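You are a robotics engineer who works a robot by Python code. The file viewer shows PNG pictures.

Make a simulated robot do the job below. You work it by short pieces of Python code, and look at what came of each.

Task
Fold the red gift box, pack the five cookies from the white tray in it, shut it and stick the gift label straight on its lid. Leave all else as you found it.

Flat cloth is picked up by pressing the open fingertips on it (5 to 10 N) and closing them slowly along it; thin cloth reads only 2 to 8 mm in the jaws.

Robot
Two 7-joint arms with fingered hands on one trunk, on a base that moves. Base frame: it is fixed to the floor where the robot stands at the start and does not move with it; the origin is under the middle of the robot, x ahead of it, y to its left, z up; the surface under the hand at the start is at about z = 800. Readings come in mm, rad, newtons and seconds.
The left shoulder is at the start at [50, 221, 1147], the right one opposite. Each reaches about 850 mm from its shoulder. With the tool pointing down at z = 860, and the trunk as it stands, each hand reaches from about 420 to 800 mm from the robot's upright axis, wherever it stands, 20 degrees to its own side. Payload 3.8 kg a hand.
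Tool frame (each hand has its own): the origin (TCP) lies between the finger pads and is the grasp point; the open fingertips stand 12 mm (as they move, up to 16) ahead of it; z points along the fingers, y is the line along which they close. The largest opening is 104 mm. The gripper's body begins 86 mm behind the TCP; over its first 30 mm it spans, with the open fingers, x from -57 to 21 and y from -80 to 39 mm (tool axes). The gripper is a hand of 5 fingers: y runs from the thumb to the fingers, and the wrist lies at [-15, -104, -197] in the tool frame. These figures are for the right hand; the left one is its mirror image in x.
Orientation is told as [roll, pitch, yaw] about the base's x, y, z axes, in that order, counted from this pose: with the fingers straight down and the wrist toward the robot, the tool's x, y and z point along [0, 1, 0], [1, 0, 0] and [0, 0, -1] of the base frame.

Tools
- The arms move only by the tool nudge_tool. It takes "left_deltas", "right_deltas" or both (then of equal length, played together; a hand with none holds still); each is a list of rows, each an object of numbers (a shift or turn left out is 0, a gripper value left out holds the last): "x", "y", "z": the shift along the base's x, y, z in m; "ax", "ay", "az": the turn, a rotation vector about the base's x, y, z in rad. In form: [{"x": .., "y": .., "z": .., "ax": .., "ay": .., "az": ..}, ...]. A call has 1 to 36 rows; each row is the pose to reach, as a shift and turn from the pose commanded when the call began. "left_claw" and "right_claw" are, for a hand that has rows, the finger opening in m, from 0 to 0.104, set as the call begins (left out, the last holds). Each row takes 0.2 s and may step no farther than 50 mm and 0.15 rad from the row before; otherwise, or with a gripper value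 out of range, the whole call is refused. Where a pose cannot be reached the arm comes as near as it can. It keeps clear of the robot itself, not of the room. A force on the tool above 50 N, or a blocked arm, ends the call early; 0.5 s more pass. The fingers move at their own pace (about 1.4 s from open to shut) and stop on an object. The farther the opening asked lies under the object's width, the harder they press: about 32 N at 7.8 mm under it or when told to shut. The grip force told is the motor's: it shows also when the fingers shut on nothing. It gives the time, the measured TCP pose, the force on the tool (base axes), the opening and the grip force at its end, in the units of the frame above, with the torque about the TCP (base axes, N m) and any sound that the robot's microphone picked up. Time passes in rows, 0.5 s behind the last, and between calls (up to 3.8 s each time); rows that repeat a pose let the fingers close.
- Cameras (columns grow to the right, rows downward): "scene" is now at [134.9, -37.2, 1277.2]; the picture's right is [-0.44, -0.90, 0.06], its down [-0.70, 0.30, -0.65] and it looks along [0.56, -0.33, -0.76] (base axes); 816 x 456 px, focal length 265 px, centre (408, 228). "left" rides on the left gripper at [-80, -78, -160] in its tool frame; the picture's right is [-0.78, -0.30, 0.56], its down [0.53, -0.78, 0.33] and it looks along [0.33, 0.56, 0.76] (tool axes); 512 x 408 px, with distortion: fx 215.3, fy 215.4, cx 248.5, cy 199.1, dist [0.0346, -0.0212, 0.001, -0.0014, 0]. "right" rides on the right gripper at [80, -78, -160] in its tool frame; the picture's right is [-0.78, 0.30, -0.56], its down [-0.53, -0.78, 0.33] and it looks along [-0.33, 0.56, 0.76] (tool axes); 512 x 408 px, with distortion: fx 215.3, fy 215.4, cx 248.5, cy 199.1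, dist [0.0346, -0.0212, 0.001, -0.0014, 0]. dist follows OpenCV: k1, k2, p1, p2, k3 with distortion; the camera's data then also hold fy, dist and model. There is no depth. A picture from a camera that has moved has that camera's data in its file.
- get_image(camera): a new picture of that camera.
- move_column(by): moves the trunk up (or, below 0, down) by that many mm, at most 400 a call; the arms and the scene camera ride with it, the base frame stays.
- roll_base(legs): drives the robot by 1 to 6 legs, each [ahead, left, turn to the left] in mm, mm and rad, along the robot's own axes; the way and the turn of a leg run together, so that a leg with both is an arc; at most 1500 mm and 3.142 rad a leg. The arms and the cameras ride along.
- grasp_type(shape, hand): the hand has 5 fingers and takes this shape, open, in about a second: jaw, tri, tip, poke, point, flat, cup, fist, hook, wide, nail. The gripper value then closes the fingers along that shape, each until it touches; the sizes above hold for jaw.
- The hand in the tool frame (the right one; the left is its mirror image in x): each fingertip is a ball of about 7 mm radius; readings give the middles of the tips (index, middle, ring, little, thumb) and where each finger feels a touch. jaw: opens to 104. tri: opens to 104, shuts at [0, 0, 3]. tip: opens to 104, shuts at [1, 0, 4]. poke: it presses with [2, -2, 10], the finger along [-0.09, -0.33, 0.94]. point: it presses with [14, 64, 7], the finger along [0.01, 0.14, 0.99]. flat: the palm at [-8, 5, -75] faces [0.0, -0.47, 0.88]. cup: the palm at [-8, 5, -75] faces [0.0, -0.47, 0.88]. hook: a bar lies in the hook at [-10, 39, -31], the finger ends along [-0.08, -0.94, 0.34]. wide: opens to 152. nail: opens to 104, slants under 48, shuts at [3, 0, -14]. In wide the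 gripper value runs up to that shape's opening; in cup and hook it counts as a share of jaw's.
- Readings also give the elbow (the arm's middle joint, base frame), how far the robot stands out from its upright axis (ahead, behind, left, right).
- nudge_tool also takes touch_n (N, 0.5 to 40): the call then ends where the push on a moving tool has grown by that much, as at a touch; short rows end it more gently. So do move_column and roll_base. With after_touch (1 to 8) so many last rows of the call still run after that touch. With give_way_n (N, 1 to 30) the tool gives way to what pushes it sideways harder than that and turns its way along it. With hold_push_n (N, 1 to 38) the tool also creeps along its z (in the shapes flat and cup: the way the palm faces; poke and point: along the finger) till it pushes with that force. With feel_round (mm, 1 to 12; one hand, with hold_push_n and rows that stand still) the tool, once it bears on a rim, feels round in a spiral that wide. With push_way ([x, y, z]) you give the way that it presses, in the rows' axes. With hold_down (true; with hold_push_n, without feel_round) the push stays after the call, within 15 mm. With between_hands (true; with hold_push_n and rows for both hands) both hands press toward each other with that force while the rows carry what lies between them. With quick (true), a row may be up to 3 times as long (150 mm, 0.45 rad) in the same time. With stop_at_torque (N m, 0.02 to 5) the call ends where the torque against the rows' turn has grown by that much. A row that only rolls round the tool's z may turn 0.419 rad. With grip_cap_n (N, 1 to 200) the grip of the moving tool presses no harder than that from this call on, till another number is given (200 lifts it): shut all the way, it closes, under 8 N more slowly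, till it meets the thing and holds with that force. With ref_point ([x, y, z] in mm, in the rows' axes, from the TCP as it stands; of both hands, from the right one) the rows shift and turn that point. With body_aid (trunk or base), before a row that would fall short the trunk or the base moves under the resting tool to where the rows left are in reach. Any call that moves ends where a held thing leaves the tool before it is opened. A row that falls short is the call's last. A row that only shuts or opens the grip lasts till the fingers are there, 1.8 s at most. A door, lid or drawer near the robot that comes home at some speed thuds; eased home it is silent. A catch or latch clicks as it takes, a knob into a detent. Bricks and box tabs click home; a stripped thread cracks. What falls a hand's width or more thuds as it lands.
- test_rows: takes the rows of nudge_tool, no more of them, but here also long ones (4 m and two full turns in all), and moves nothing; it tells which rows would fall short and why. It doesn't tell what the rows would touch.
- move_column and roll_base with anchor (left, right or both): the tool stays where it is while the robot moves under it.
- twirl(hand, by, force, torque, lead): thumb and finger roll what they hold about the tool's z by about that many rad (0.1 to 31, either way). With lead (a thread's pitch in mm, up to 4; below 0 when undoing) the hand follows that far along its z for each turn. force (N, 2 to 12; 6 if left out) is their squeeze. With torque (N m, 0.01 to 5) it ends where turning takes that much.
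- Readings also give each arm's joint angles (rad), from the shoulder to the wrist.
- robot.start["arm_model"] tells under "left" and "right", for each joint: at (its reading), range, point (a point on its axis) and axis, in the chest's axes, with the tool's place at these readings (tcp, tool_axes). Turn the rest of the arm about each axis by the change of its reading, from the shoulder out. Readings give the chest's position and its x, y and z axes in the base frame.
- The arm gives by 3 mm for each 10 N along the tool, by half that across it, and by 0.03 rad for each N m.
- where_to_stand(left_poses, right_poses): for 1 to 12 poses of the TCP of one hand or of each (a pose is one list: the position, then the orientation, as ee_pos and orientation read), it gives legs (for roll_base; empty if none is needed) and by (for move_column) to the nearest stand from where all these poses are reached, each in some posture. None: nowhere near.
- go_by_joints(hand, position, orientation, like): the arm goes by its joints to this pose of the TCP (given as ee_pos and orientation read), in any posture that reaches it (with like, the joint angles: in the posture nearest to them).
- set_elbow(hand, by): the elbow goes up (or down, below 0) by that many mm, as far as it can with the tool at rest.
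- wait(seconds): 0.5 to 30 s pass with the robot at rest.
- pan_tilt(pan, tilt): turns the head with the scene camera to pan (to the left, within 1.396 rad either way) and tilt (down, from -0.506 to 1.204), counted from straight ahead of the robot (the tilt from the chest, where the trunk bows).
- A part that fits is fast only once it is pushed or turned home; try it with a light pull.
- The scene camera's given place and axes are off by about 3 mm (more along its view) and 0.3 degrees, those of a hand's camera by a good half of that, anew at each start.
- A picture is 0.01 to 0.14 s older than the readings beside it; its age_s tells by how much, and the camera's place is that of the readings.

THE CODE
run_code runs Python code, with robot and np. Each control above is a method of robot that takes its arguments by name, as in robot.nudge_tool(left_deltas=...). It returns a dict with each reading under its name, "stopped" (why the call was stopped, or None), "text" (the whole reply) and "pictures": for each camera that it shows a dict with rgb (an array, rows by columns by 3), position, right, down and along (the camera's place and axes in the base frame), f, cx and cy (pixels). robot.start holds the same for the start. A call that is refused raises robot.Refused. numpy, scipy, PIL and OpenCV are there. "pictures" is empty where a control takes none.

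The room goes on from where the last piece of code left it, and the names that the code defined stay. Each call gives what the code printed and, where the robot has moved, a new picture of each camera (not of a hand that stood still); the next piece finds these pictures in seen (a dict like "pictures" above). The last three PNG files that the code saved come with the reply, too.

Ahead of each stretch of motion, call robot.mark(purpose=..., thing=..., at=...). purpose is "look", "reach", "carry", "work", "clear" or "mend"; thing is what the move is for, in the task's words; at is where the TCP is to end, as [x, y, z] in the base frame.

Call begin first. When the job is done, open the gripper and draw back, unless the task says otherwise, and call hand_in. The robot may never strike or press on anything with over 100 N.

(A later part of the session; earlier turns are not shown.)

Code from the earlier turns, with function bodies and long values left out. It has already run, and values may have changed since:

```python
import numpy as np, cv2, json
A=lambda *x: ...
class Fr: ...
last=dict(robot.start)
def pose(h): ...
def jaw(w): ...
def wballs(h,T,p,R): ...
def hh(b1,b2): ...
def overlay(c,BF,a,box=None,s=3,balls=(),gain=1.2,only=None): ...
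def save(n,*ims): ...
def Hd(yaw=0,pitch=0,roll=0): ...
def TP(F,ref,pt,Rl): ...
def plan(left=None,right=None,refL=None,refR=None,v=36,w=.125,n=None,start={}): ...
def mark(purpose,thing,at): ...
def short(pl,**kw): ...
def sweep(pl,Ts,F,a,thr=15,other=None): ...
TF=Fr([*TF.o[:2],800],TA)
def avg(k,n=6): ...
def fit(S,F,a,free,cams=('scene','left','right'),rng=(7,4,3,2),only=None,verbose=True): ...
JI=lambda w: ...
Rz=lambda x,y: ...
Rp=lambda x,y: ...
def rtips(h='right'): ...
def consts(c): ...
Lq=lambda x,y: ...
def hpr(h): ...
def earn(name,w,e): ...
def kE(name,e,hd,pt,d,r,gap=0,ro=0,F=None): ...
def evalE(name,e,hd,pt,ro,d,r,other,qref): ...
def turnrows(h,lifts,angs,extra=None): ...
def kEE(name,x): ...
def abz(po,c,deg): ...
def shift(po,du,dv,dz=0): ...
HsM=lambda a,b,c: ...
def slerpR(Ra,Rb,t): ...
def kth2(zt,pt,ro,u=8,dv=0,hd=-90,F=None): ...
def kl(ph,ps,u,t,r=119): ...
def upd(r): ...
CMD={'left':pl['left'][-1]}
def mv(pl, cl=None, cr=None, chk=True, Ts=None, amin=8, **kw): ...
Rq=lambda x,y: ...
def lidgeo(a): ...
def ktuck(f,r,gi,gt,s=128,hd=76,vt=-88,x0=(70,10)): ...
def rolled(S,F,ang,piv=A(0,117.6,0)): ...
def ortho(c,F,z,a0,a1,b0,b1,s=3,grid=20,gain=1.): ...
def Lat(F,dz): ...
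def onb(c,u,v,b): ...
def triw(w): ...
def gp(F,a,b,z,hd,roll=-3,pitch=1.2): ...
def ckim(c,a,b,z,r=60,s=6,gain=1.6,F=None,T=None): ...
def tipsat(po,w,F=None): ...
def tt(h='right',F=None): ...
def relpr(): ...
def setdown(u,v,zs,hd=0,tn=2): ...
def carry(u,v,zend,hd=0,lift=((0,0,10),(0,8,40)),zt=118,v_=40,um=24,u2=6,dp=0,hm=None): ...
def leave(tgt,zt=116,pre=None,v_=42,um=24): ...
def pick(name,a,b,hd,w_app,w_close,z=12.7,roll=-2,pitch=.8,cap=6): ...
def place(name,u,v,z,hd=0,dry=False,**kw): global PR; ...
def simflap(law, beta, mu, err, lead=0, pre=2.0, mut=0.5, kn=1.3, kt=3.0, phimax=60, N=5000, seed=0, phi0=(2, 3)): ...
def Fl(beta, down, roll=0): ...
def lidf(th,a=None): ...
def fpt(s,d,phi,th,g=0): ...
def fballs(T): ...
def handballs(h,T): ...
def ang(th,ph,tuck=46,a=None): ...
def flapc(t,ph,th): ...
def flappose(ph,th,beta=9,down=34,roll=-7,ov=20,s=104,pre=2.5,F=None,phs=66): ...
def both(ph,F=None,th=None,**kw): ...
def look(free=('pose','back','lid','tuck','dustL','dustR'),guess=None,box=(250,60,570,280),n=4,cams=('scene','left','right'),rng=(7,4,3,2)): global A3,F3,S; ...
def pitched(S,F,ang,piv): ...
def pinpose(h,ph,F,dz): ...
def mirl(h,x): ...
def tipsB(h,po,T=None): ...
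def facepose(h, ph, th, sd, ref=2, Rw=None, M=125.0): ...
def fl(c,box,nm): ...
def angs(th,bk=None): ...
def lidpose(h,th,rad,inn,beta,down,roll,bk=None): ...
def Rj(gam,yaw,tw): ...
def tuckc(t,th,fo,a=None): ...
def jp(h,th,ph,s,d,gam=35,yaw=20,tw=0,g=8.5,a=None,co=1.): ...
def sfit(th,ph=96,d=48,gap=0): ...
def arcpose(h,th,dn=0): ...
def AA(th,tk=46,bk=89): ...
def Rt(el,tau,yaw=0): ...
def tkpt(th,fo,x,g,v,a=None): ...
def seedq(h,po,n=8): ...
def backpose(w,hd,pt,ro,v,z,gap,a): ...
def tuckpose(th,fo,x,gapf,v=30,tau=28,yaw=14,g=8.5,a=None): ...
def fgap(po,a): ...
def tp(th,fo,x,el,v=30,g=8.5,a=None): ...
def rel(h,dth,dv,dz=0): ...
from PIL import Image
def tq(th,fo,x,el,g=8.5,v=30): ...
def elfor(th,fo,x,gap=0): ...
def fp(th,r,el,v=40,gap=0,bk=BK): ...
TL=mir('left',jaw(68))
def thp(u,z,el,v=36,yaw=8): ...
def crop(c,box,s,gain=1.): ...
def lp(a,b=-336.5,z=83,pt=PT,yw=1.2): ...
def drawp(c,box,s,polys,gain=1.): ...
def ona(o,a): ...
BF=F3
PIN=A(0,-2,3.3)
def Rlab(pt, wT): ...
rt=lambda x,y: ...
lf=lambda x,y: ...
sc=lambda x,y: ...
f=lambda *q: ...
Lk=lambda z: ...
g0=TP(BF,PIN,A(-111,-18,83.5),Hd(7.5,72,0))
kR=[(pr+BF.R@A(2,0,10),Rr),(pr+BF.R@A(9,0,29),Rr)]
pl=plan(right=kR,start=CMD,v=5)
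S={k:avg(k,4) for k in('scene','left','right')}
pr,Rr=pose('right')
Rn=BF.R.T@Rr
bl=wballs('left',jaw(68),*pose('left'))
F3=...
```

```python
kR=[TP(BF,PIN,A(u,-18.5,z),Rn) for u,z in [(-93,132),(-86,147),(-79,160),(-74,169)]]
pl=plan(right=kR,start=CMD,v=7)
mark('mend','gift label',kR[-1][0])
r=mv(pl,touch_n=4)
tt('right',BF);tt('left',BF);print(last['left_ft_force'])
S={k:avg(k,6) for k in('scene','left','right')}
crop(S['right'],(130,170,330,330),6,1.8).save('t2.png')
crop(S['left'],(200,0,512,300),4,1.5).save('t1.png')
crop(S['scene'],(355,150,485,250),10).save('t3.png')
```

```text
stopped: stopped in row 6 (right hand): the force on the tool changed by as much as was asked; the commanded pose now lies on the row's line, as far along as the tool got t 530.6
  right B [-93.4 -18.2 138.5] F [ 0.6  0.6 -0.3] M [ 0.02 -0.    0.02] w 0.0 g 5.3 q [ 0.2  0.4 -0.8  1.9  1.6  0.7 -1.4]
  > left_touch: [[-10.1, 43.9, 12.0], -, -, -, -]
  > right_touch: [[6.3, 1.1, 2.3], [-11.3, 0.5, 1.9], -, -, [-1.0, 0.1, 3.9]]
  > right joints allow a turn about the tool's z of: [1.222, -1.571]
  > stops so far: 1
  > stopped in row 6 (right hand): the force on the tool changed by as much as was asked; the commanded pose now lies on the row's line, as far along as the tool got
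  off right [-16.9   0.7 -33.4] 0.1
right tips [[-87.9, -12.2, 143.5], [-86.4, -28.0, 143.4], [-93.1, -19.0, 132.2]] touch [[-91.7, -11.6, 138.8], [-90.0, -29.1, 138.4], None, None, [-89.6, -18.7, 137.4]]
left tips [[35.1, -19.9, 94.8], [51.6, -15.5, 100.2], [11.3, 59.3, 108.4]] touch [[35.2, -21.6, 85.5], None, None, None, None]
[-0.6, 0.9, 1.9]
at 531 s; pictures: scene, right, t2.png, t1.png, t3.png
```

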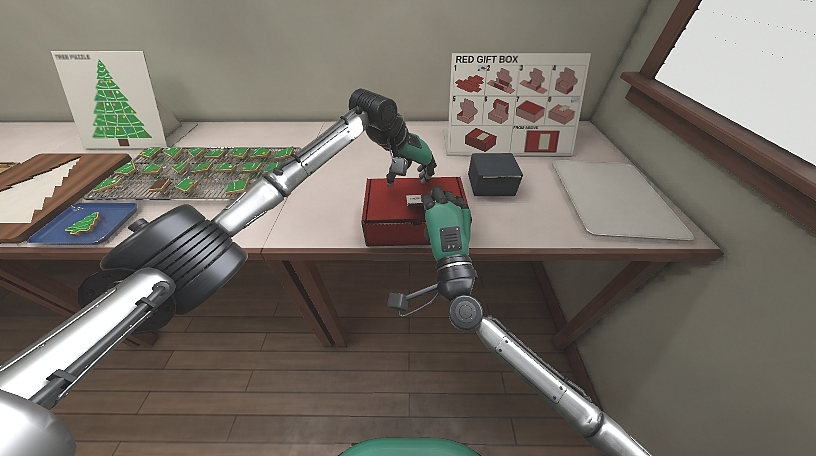

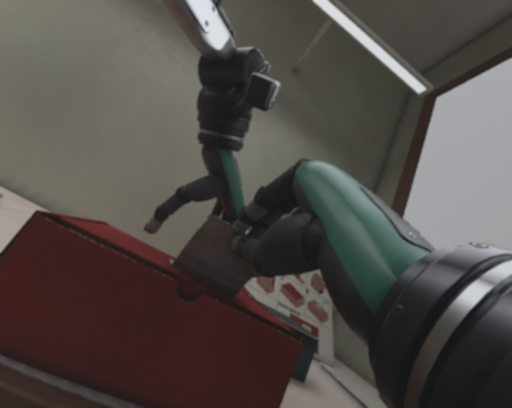

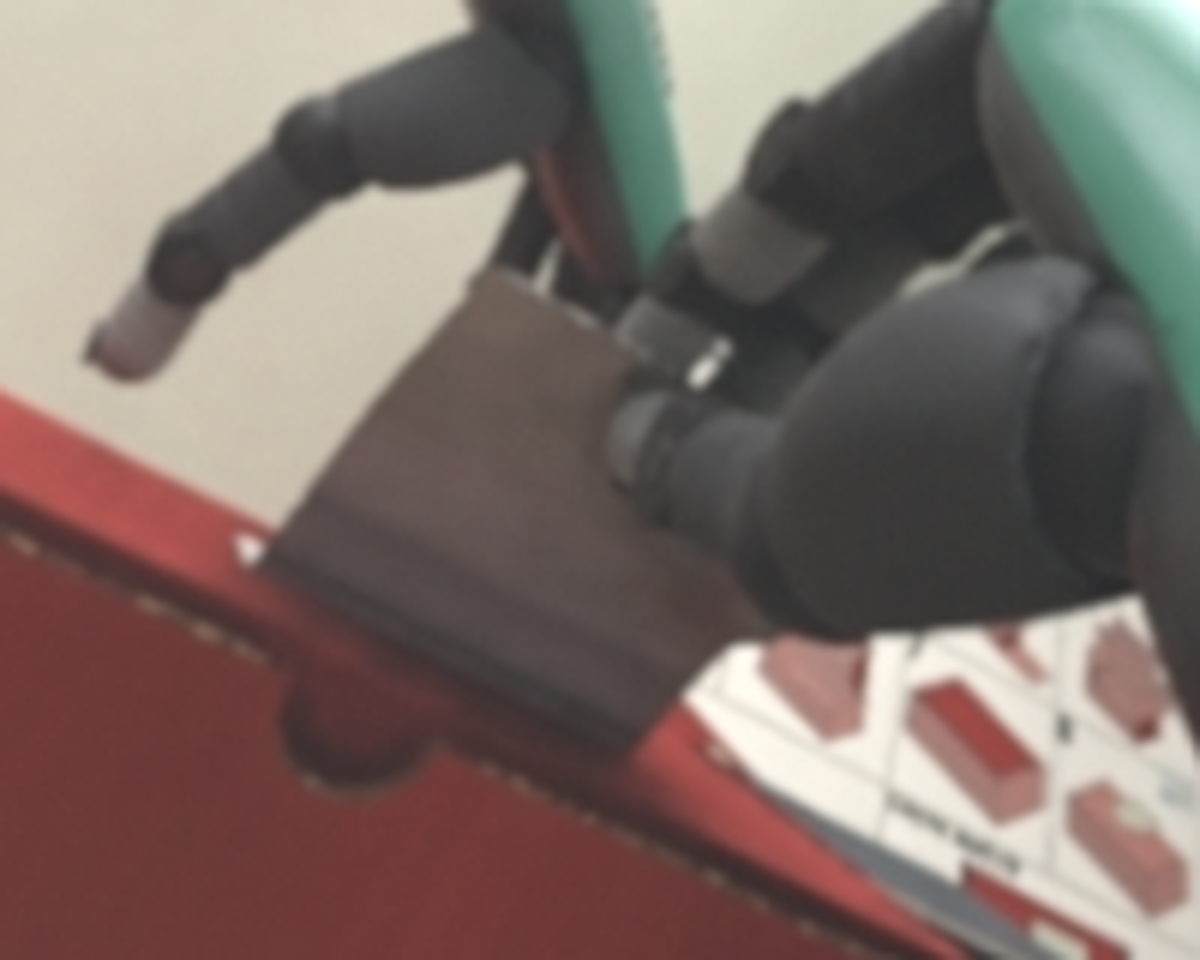

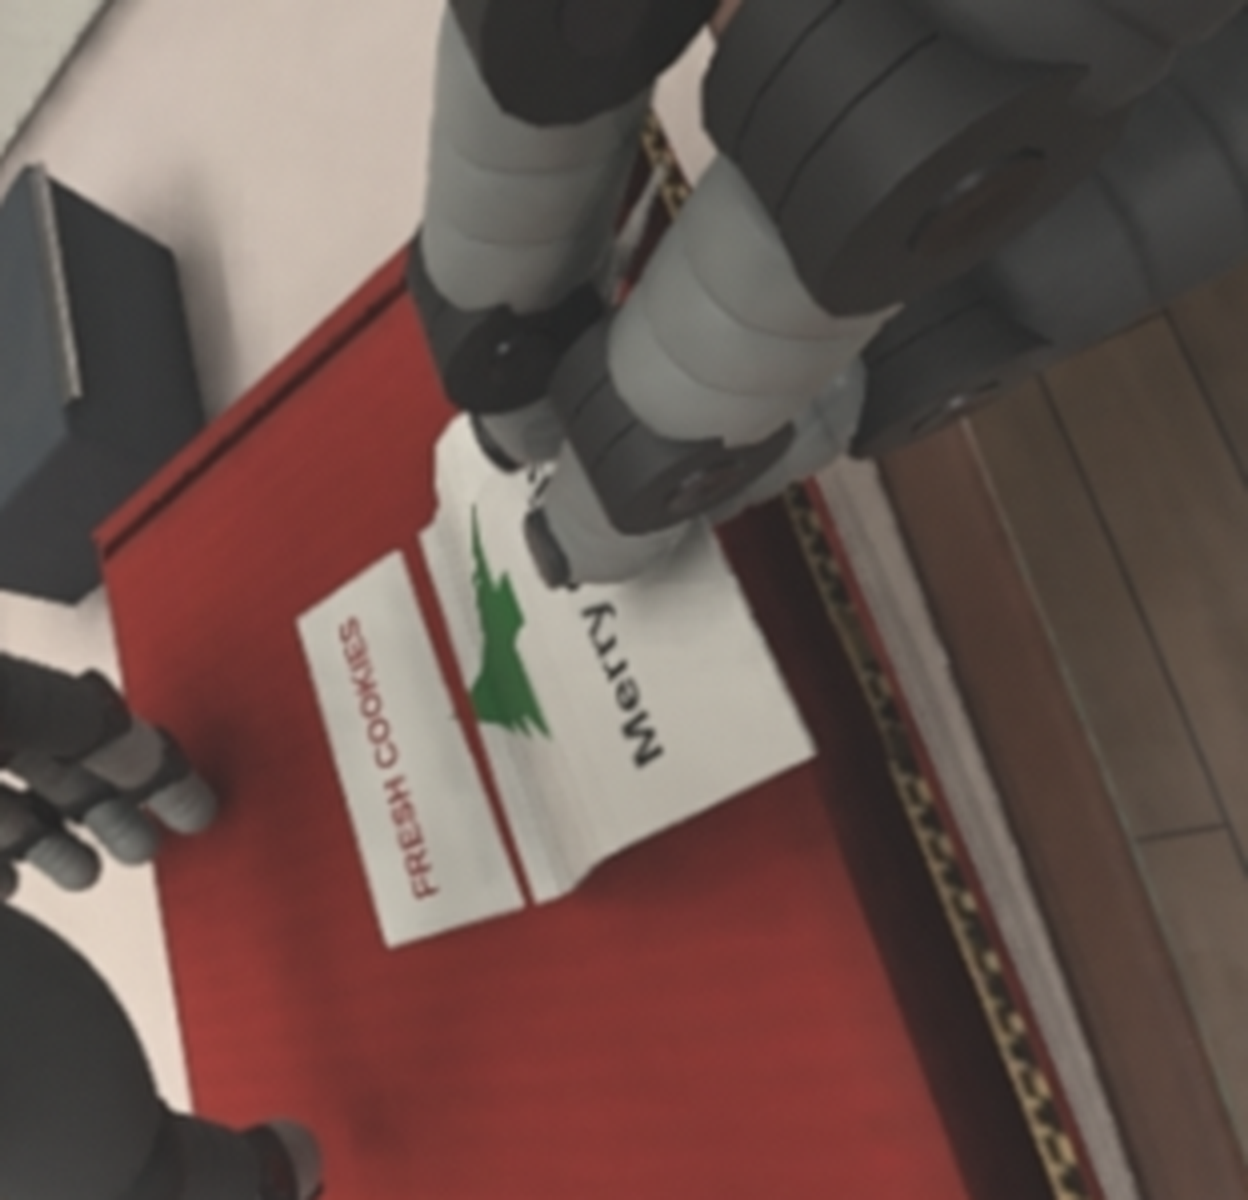

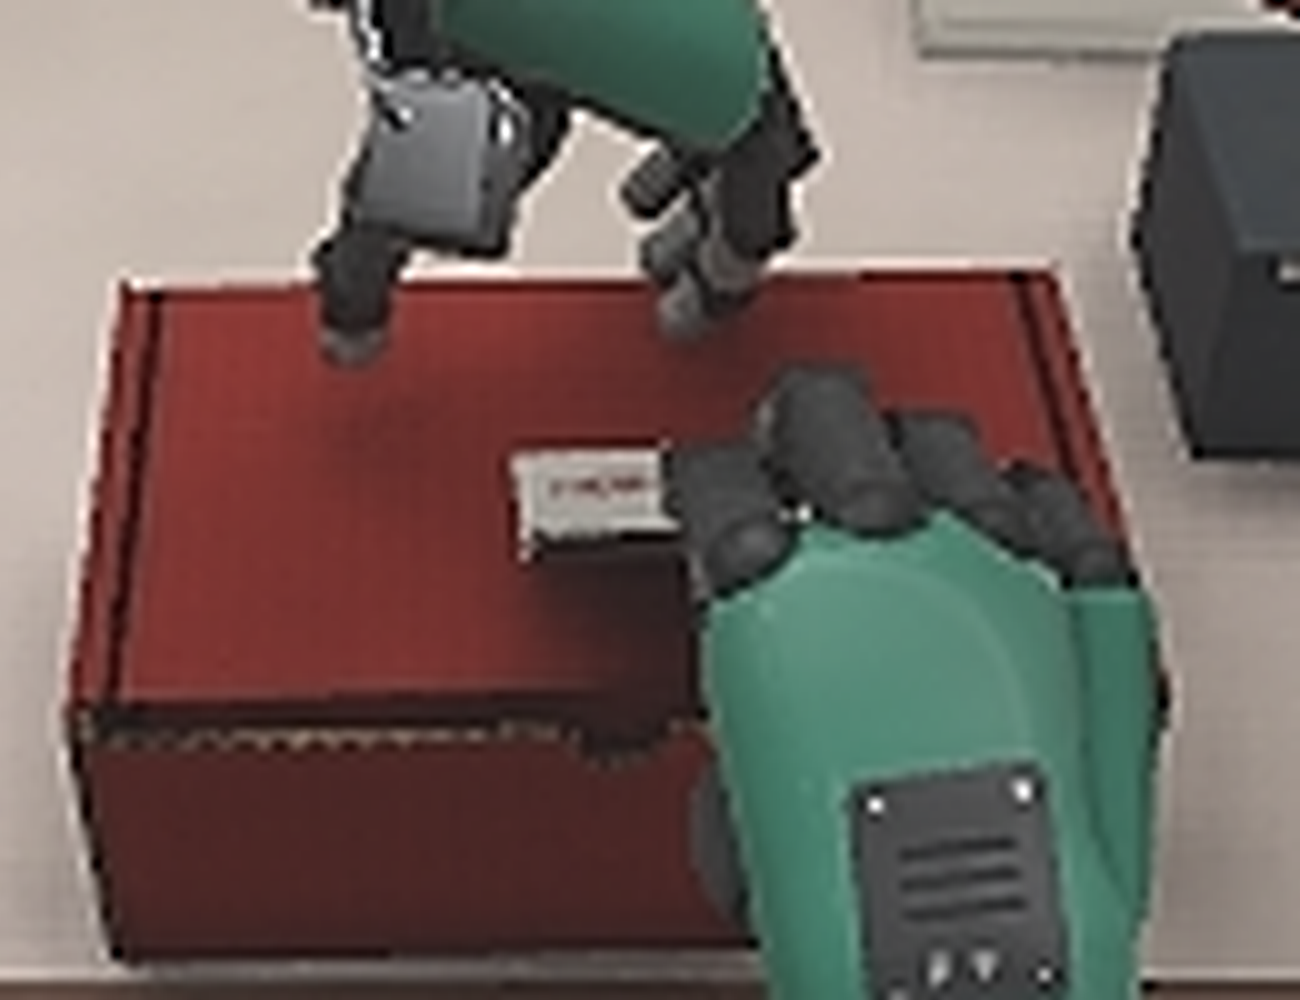

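```python
F3,A3=fit(S,F3,dict(AA(87.5,90,90.5),dustL=88,dustR=88,front=86.5),['pose','lid','back'],('scene','left','right'),(4,3,2,1.5));print(BF.l(F3.o),F3.deg-BF.deg)
BF=F3;AN=dict(A3)
Image.fromarray(ortho(S['left'],BF,87,-125,100,-130,130,s=4,grid=20,gain=1.3)).save('t1.png')
pr,Rr=pose('right');Rn=BF.R.T@Rr;print(BF.l(pr+Rr@PIN),hpr('right'),hpr('left'))
RL=BF.R.T@CMD['left'][1]
Lh=TP(BF,TL[0],A(-30,50,93),RL);bl=wballs('left',jaw(68),*Lh)
X=BF.l(bl[:,:3]);m=(X[:,2]<200)&(X[:,0]>-90);print('L rightmost',[(z,round((X[m&(X[:,2]<z),1]-bl[m&(X[:,2]<z),3]).min())) for z in (110,130,150,170,200)])
for u,z in [(-82,137),(-55,150),(-30,158),(-5,165),(15,170),(-40,165)]:
    po=TP(BF,PIN,A(u,-23,z),Rn);print(u,z,hh(bl,wballs('right',jaw(0),*po)))
```

```text
fit: table [  86.9 -107.9    0.5] yaw 1.64 {'lid': '88.2±0.3', 'back': '90.6±0.3'} {'scene': 192, 'left': 136, 'right': 114} med 0.23
[-9.45964769  5.6217207   0.        ] 0.13082047661342422
[-81.49134287 -23.28161099 135.5790708 ] (np.float64(7.5), np.float64(72.0), np.float64(-0.1)) (np.float64(-71.9), np.float64(-7.4), np.float64(19.8))
L rightmost [(110, 36), (130, 24), (150, 23), (170, 23), (200, 23)]
-82 137 (43, 'i1', 'i2')
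-55 150 (35, 'palm', 'i2')
-30 158 (37, 'm1', 'i2')
-5 165 (40, 'palm', 'i1')
15 170 (42, 'palm', 't1')
-40 165 (36, 'palm', 'i2')
at 531 s; pictures: t1.png
```

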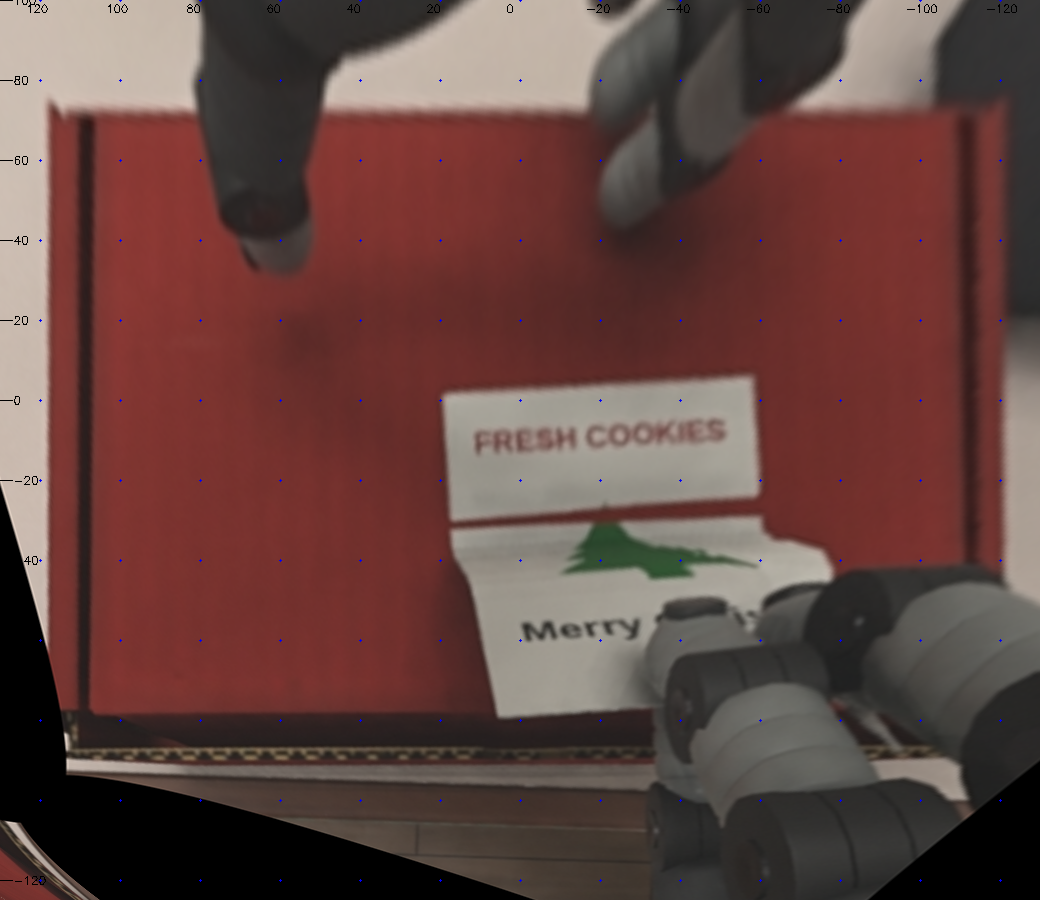

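```python
aC=dict(AA(88.5,90,90.5),front=86.5)
Lq=lambda u,v,z:TP(BF,TL[0],A(u,v,z),RL)
kL=[Lq(46,-22,106),Lq(30,40,114),Lq(-28,54,108),Lq(-30,54,101)]
CMD['right']=(pr,Rr)
r1=TP(BF,PIN,A(-72,-23,139.5),Hd(7.5,66,0))
pl=plan(left=kL,right=[r1],start=CMD,v=20)
print(short(pl),sweep(pl,{'right':jaw(0),'left':jaw(68)},BF,aC,thr=6))
Lh=Lq(-30,54,93);bl=wballs('left',jaw(68),*Lh)
for u,z,pt in [(-72,139,66),(-63,156,62),(-55,175,62),(-45,172,70)]:
    po=TP(BF,PIN,A(u,-23,z),Hd(7.5,pt,0));print(u,z,hh(bl,wballs('right',jaw(0),*po)))
mark('mend','hold the lid of the red gift box down',Lh[0])
r=mv(pl,cr=0,grip_cap_n=12,amin=15)
pl={'left':[Lq(-30,54,z) for z in (98,96,94,92.5,91,89.5,88)]}
r=mv(pl,touch_n=7,chk=False)
tt('right',BF);tt('left',BF)
S={k:avg(k,4) for k in('scene','left','right')}
crop(S['right'],(130,170,330,330),6,1.8).save('t2.png')
crop(S['left'],(150,0,450,260),4,1.5).save('t1.png')
```

```text
N=9 every row is in reach {'hands': (42, 'i1', 'i2', 8)}
-72 139 (42, 'i1', 'i2')
-63 156 (38, 'palm', 'i2')
-55 175 (40, 'palm', 'i2')
-45 172 (40, 'palm', 'i2')
stopped: None t 532.7
  left B [-38.5  91.8 110.3] F [-0.1 -0.3  0.1] M [-0.01 -0.02  0.  ] w 68.7 g 0.2 q [ 1.1  0.5 -0.9  1.6  1.  -1.3 -0.5]
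  right B [-74.1 -22.6 141.7] F [-1.3  0.5  1. ] M [ 0.02  0.02 -0.02] w 0.0 g 11.3 q [ 0.2  0.4 -0.7  2.   1.9  0.6 -1.6]
  > right_touch: [[5.5, 1.6, 3.2], [-11.8, 0.4, 3.1], -, -, [-0.9, 1.5, 4.6]]
  > left joints allow a turn about the tool's z of: [1.92, -1.92]
  > right joints allow a turn about the tool's z of: [1.047, -1.92]
  > stops so far: 1
  off left [ 1.6 -1.2 -1.1] 0.4
stopped: None t 534.4
  left B [-39.9  93.3 101.4] F [-0.1  0.9  5.2] M [-0.17 -0.07  0.03] w 68.3 g 0.0 q [ 1.1  0.5 -0.9  1.6  1.  -1.3 -0.5]
  > left_touch: [[-8.9, 45.3, 10.8], -, -, -, -]
  > right_touch: [[6.1, 2.0, 1.9], [-10.9, 1.3, 2.0], -, -, [-0.9, -0.9, 3.4]]
  > left joints allow a turn about the tool's z of: [2.443, -1.745]
  > stops so far: 1
  off left [0.2 0.3 3. ] 0.7
right tips [[-68.2, -16.9, 145.8], [-66.3, -33.1, 145.9], [-72.8, -23.1, 135.7]] touch [[-72.1, -16.9, 142.8], [-70.0, -33.8, 142.0], None, None, [-71.0, -23.8, 139.5]]
left tips [[-28.6, 53.4, 90.4], [-13.7, 58.4, 96.4], [-54.2, 133.2, 104.2]] touch [[-28.8, 51.0, 83.1], None, None, None, None]
at 534 s; pictures: scene, right, left, t2.png, t1.png
```

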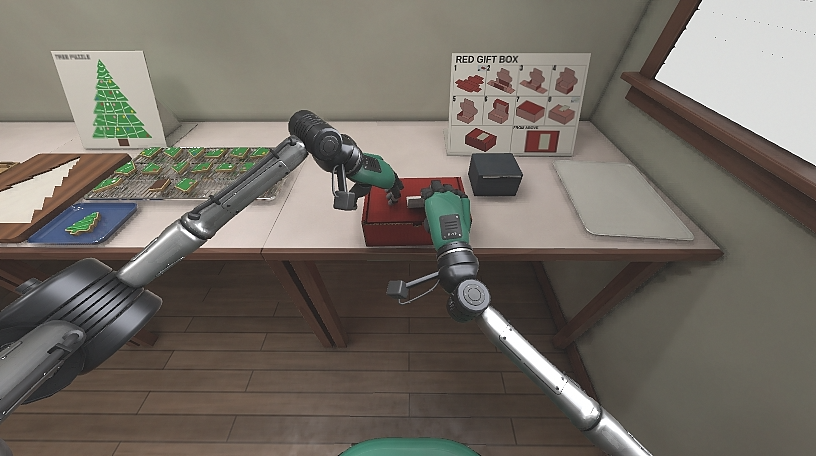

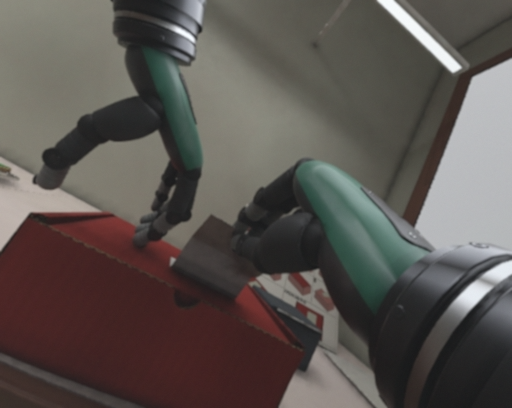

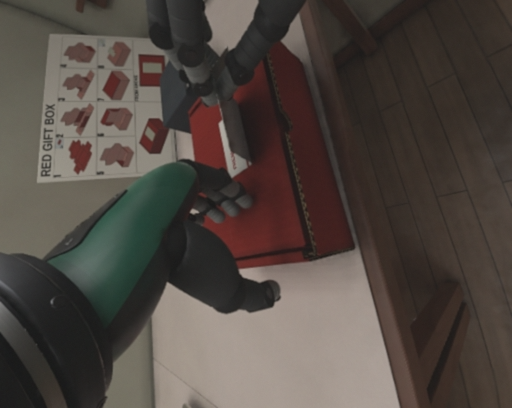

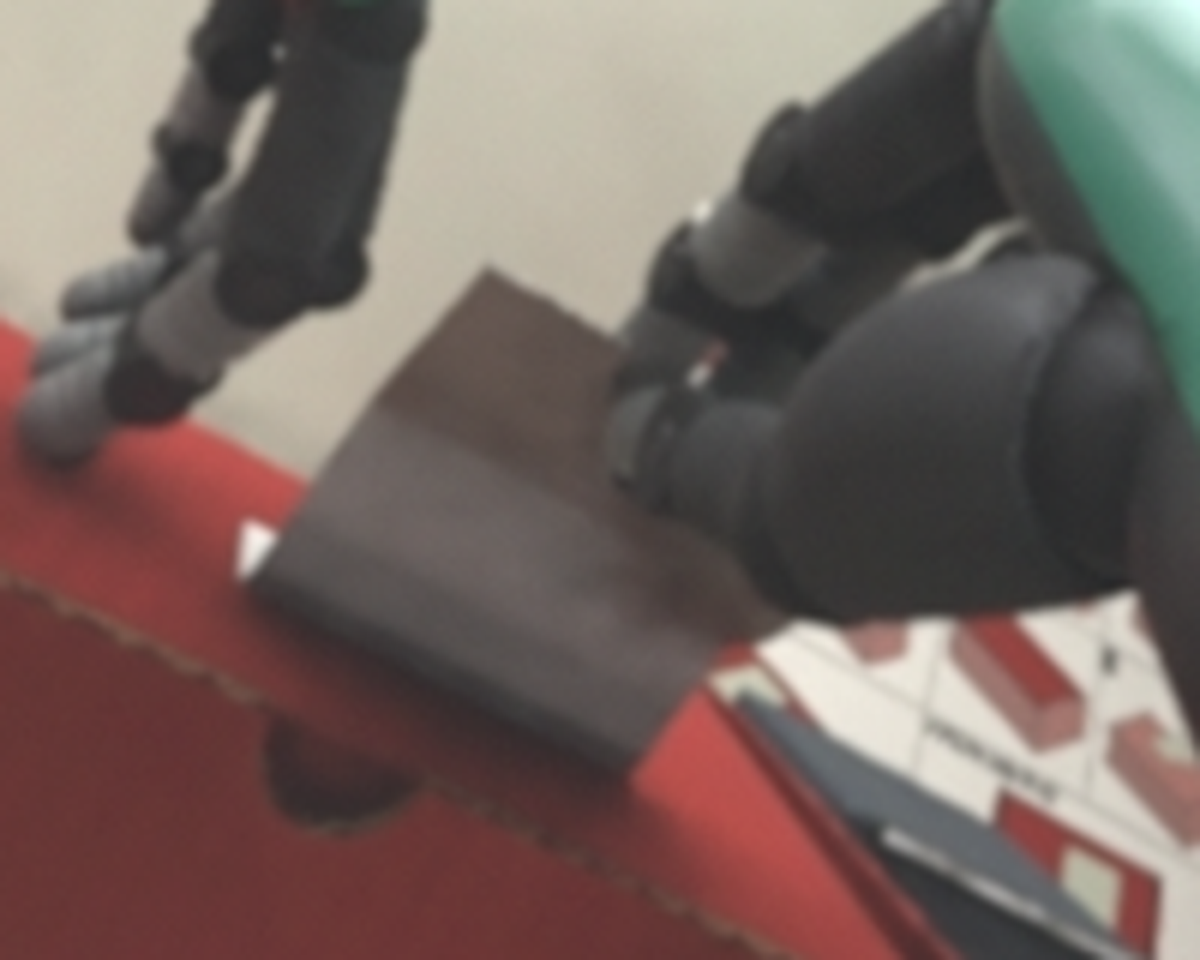

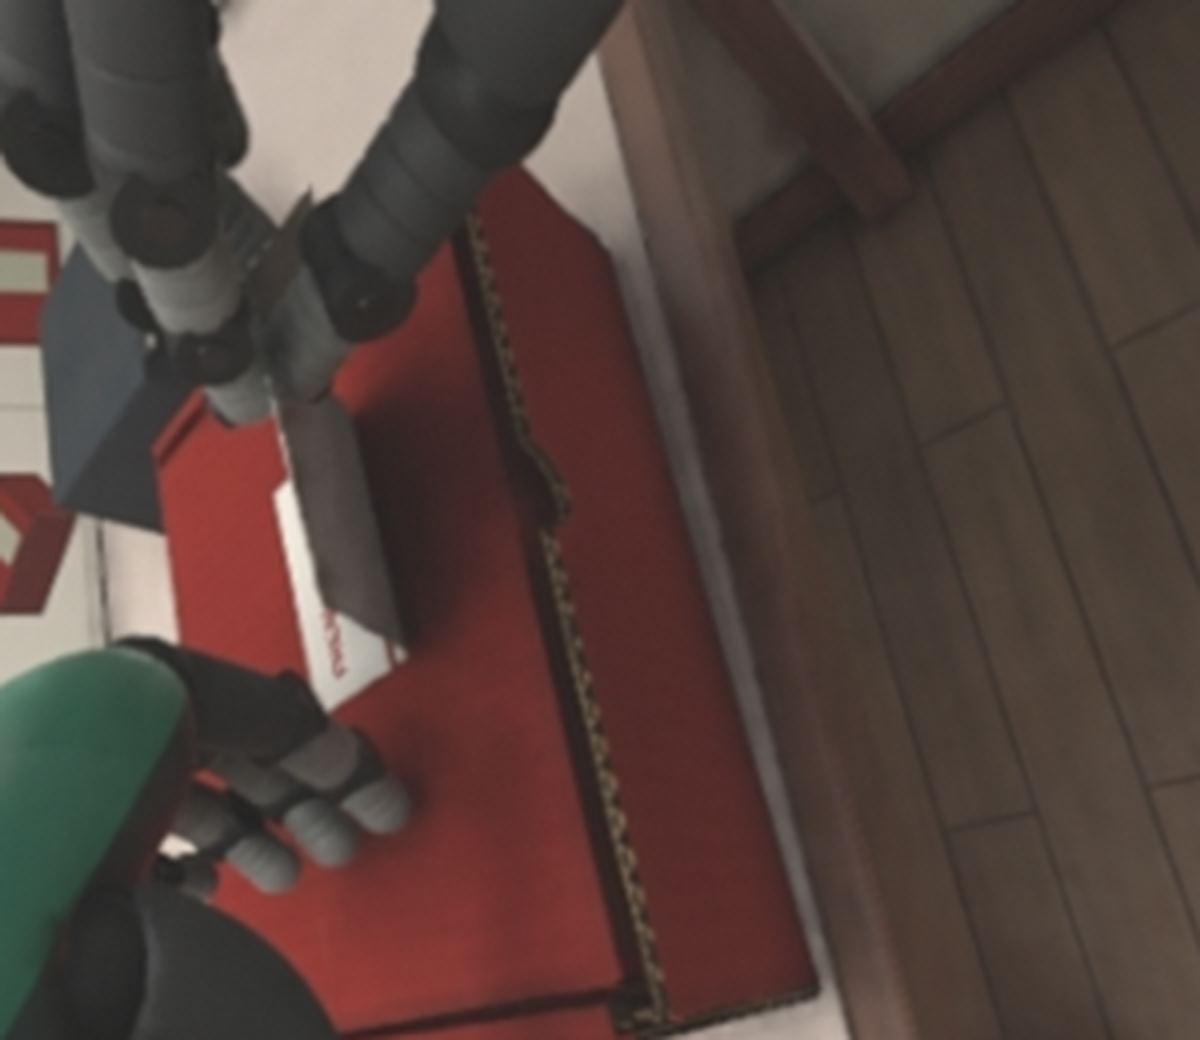

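```python
pr,Rr=pose('right');CMD['right']=(pr,Rr);Rn=BF.R.T@Rr
kR=[TP(BF,PIN,A(-68,-23,152),Rn),TP(BF,PIN,A(-61,-23,172),Rn)]
pl=plan(right=kR,start=CMD,v=3.5)
mark('mend','peel the gift label off the wrong place',kR[-1][0])
r=mv(pl,touch_n=12,chk=False)
tt('right',BF);tt('left',BF);print(last['left_ft_force'],BF.l(pose('right')[0]+pose('right')[1]@PIN))
S={k:avg(k,4) for k in('scene','left','right')}
crop(S['right'],(130,170,330,330),6,1.8).save('t2.png')
crop(S['left'],(150,0,450,260),4,1.5).save('t1.png')
```

```text
stopped: None t 537.2
  right B [-63.6 -24.1 177. ] F [ 0.1 -0.3  0.5] M [-0.   -0.02  0.01] w 0.0 g 11.8 q [ 0.3  0.4 -0.7  2.   2.   0.6 -1.8]
  > left_touch: [[-10.7, 46.1, 10.6], -, -, -, -]
  > right_touch: [[5.9, 2.6, 3.8], [-10.8, 1.1, 2.9], -, -, [0.4, 0.8, 3.8]]
  > right joints allow a turn about the tool's z of: [1.047, -1.92]
  > stops so far: 1
  off right [-0.4 -0.7  1.8] 0.1
right tips [[-58.0, -17.7, 181.1], [-56.1, -33.9, 181.2], [-63.8, -24.3, 172.6]] touch [[-59.9, -17.6, 177.9], [-59.1, -34.3, 176.8], None, None, [-59.9, -23.1, 176.2]]
left tips [[-28.7, 51.2, 89.9], [-13.5, 57.2, 95.9], [-54.1, 131.9, 103.7]] touch [[-29.9, 48.5, 82.0], None, None, None, None]
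[-1.4, -0.5, 3.0] [-61.4153343  -23.74631177 173.83095682]
at 537 s; pictures: scene, right, t2.png, t1.png
```

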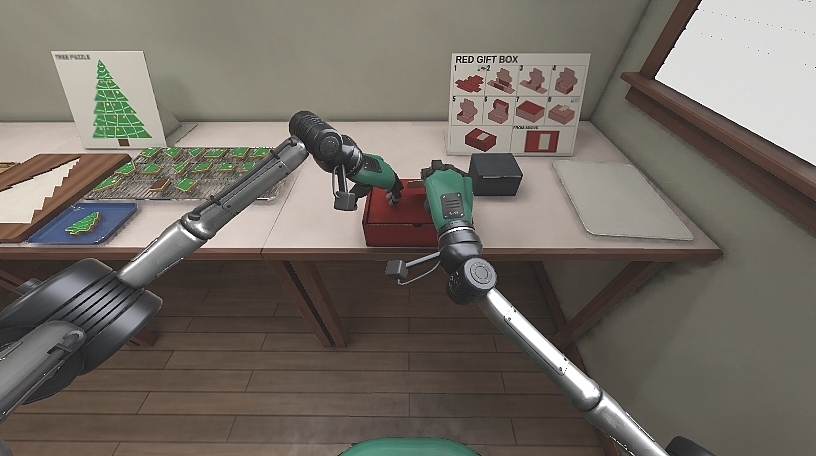

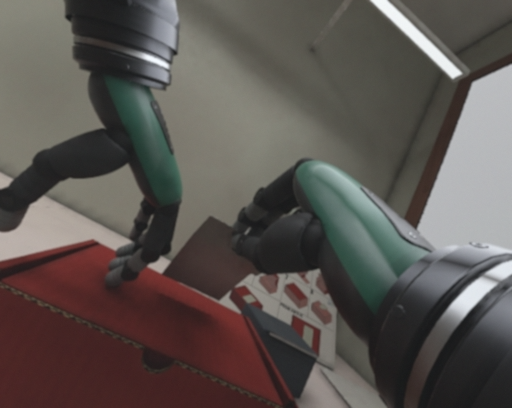

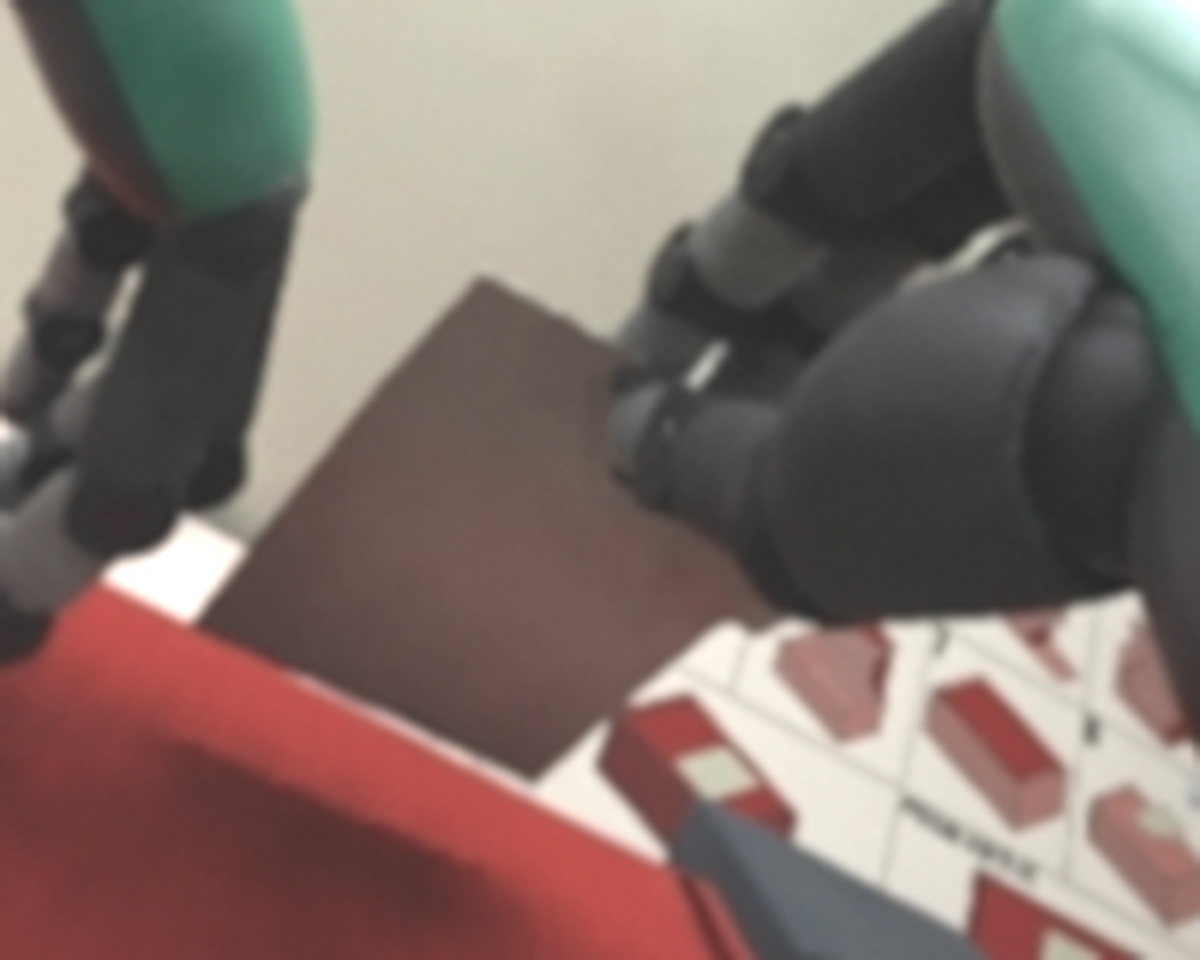

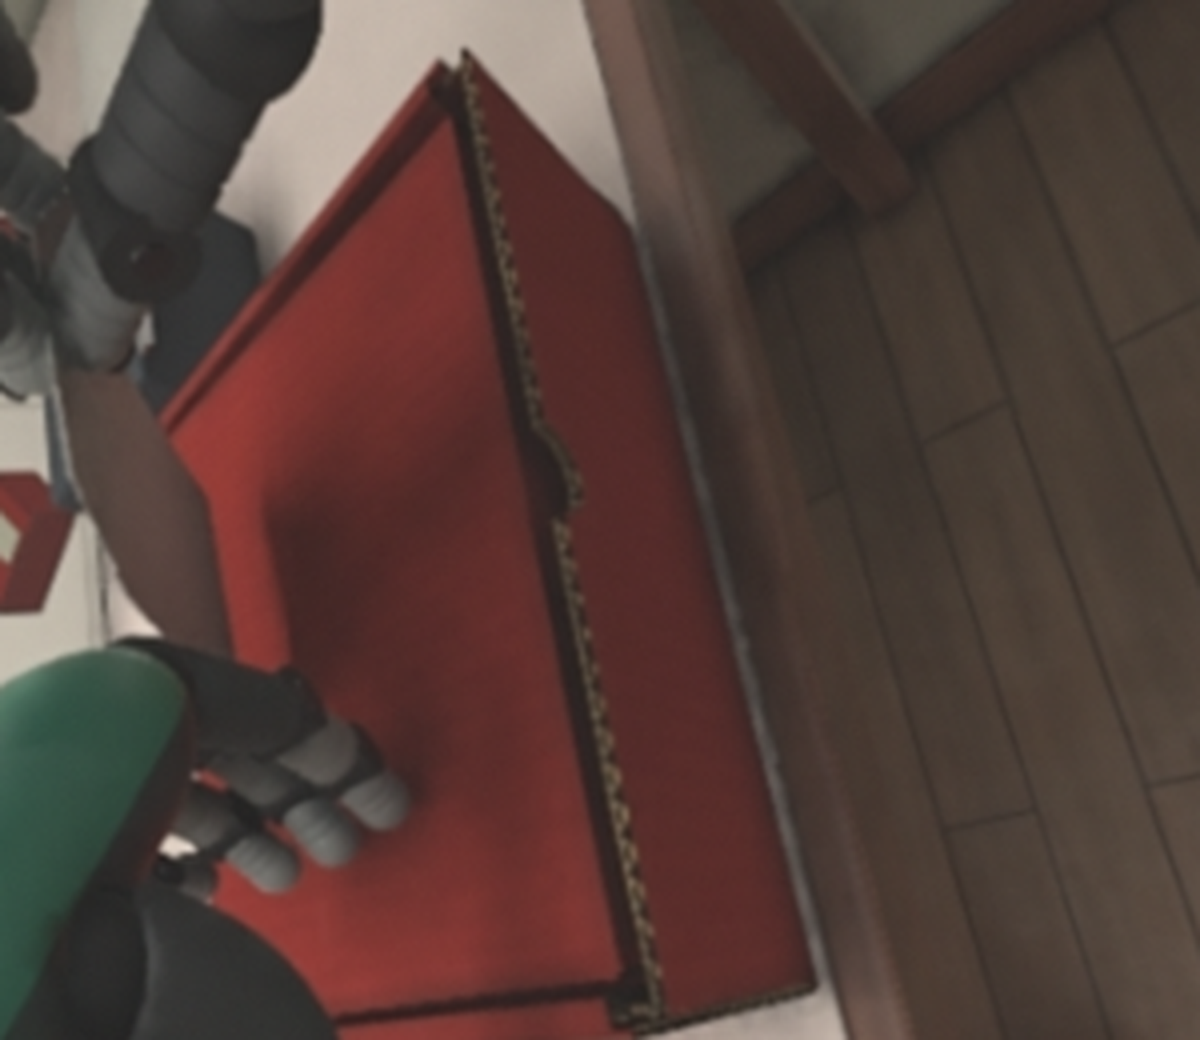

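```python
S={k:avg(k,8) for k in('scene','left','right')}
F3,A3=fit(S,Fr(BF.w(A(-4,0,0)),BF.deg-2),dict(AA(91,90,90.5),dustL=88,dustR=88,front=86.5),['pose','lid','back','front'],('scene','left','right'),(6,4,3,2,1.5));print(BF.l(F3.o),F3.deg-BF.deg)
save('t1.png',overlay(S['scene'],F3,A3,(345,150,505,260),7))
save('t2.png',overlay(S['left'],F3,A3,(140,0,400,290),3,gain=1.5),overlay(S['right'],F3,A3,(0,180,330,408),3,gain=1.5))
crop(S['scene'],(385,155,465,215),14).save('t3.png')
```

```text
fit: table [  81.9 -109.8    0.5] yaw 0.78 {'lid': '82.6±0.4', 'back': '96.5±0.3', 'front': '88.2±0.4'} {'scene': 153, 'left': 102, 'right': 187} med 0.25
[-5.0825091  -1.72322245  0.        ] -0.8567867171702623
at 537 s; pictures: t1.png, t2.png, t3.png
```

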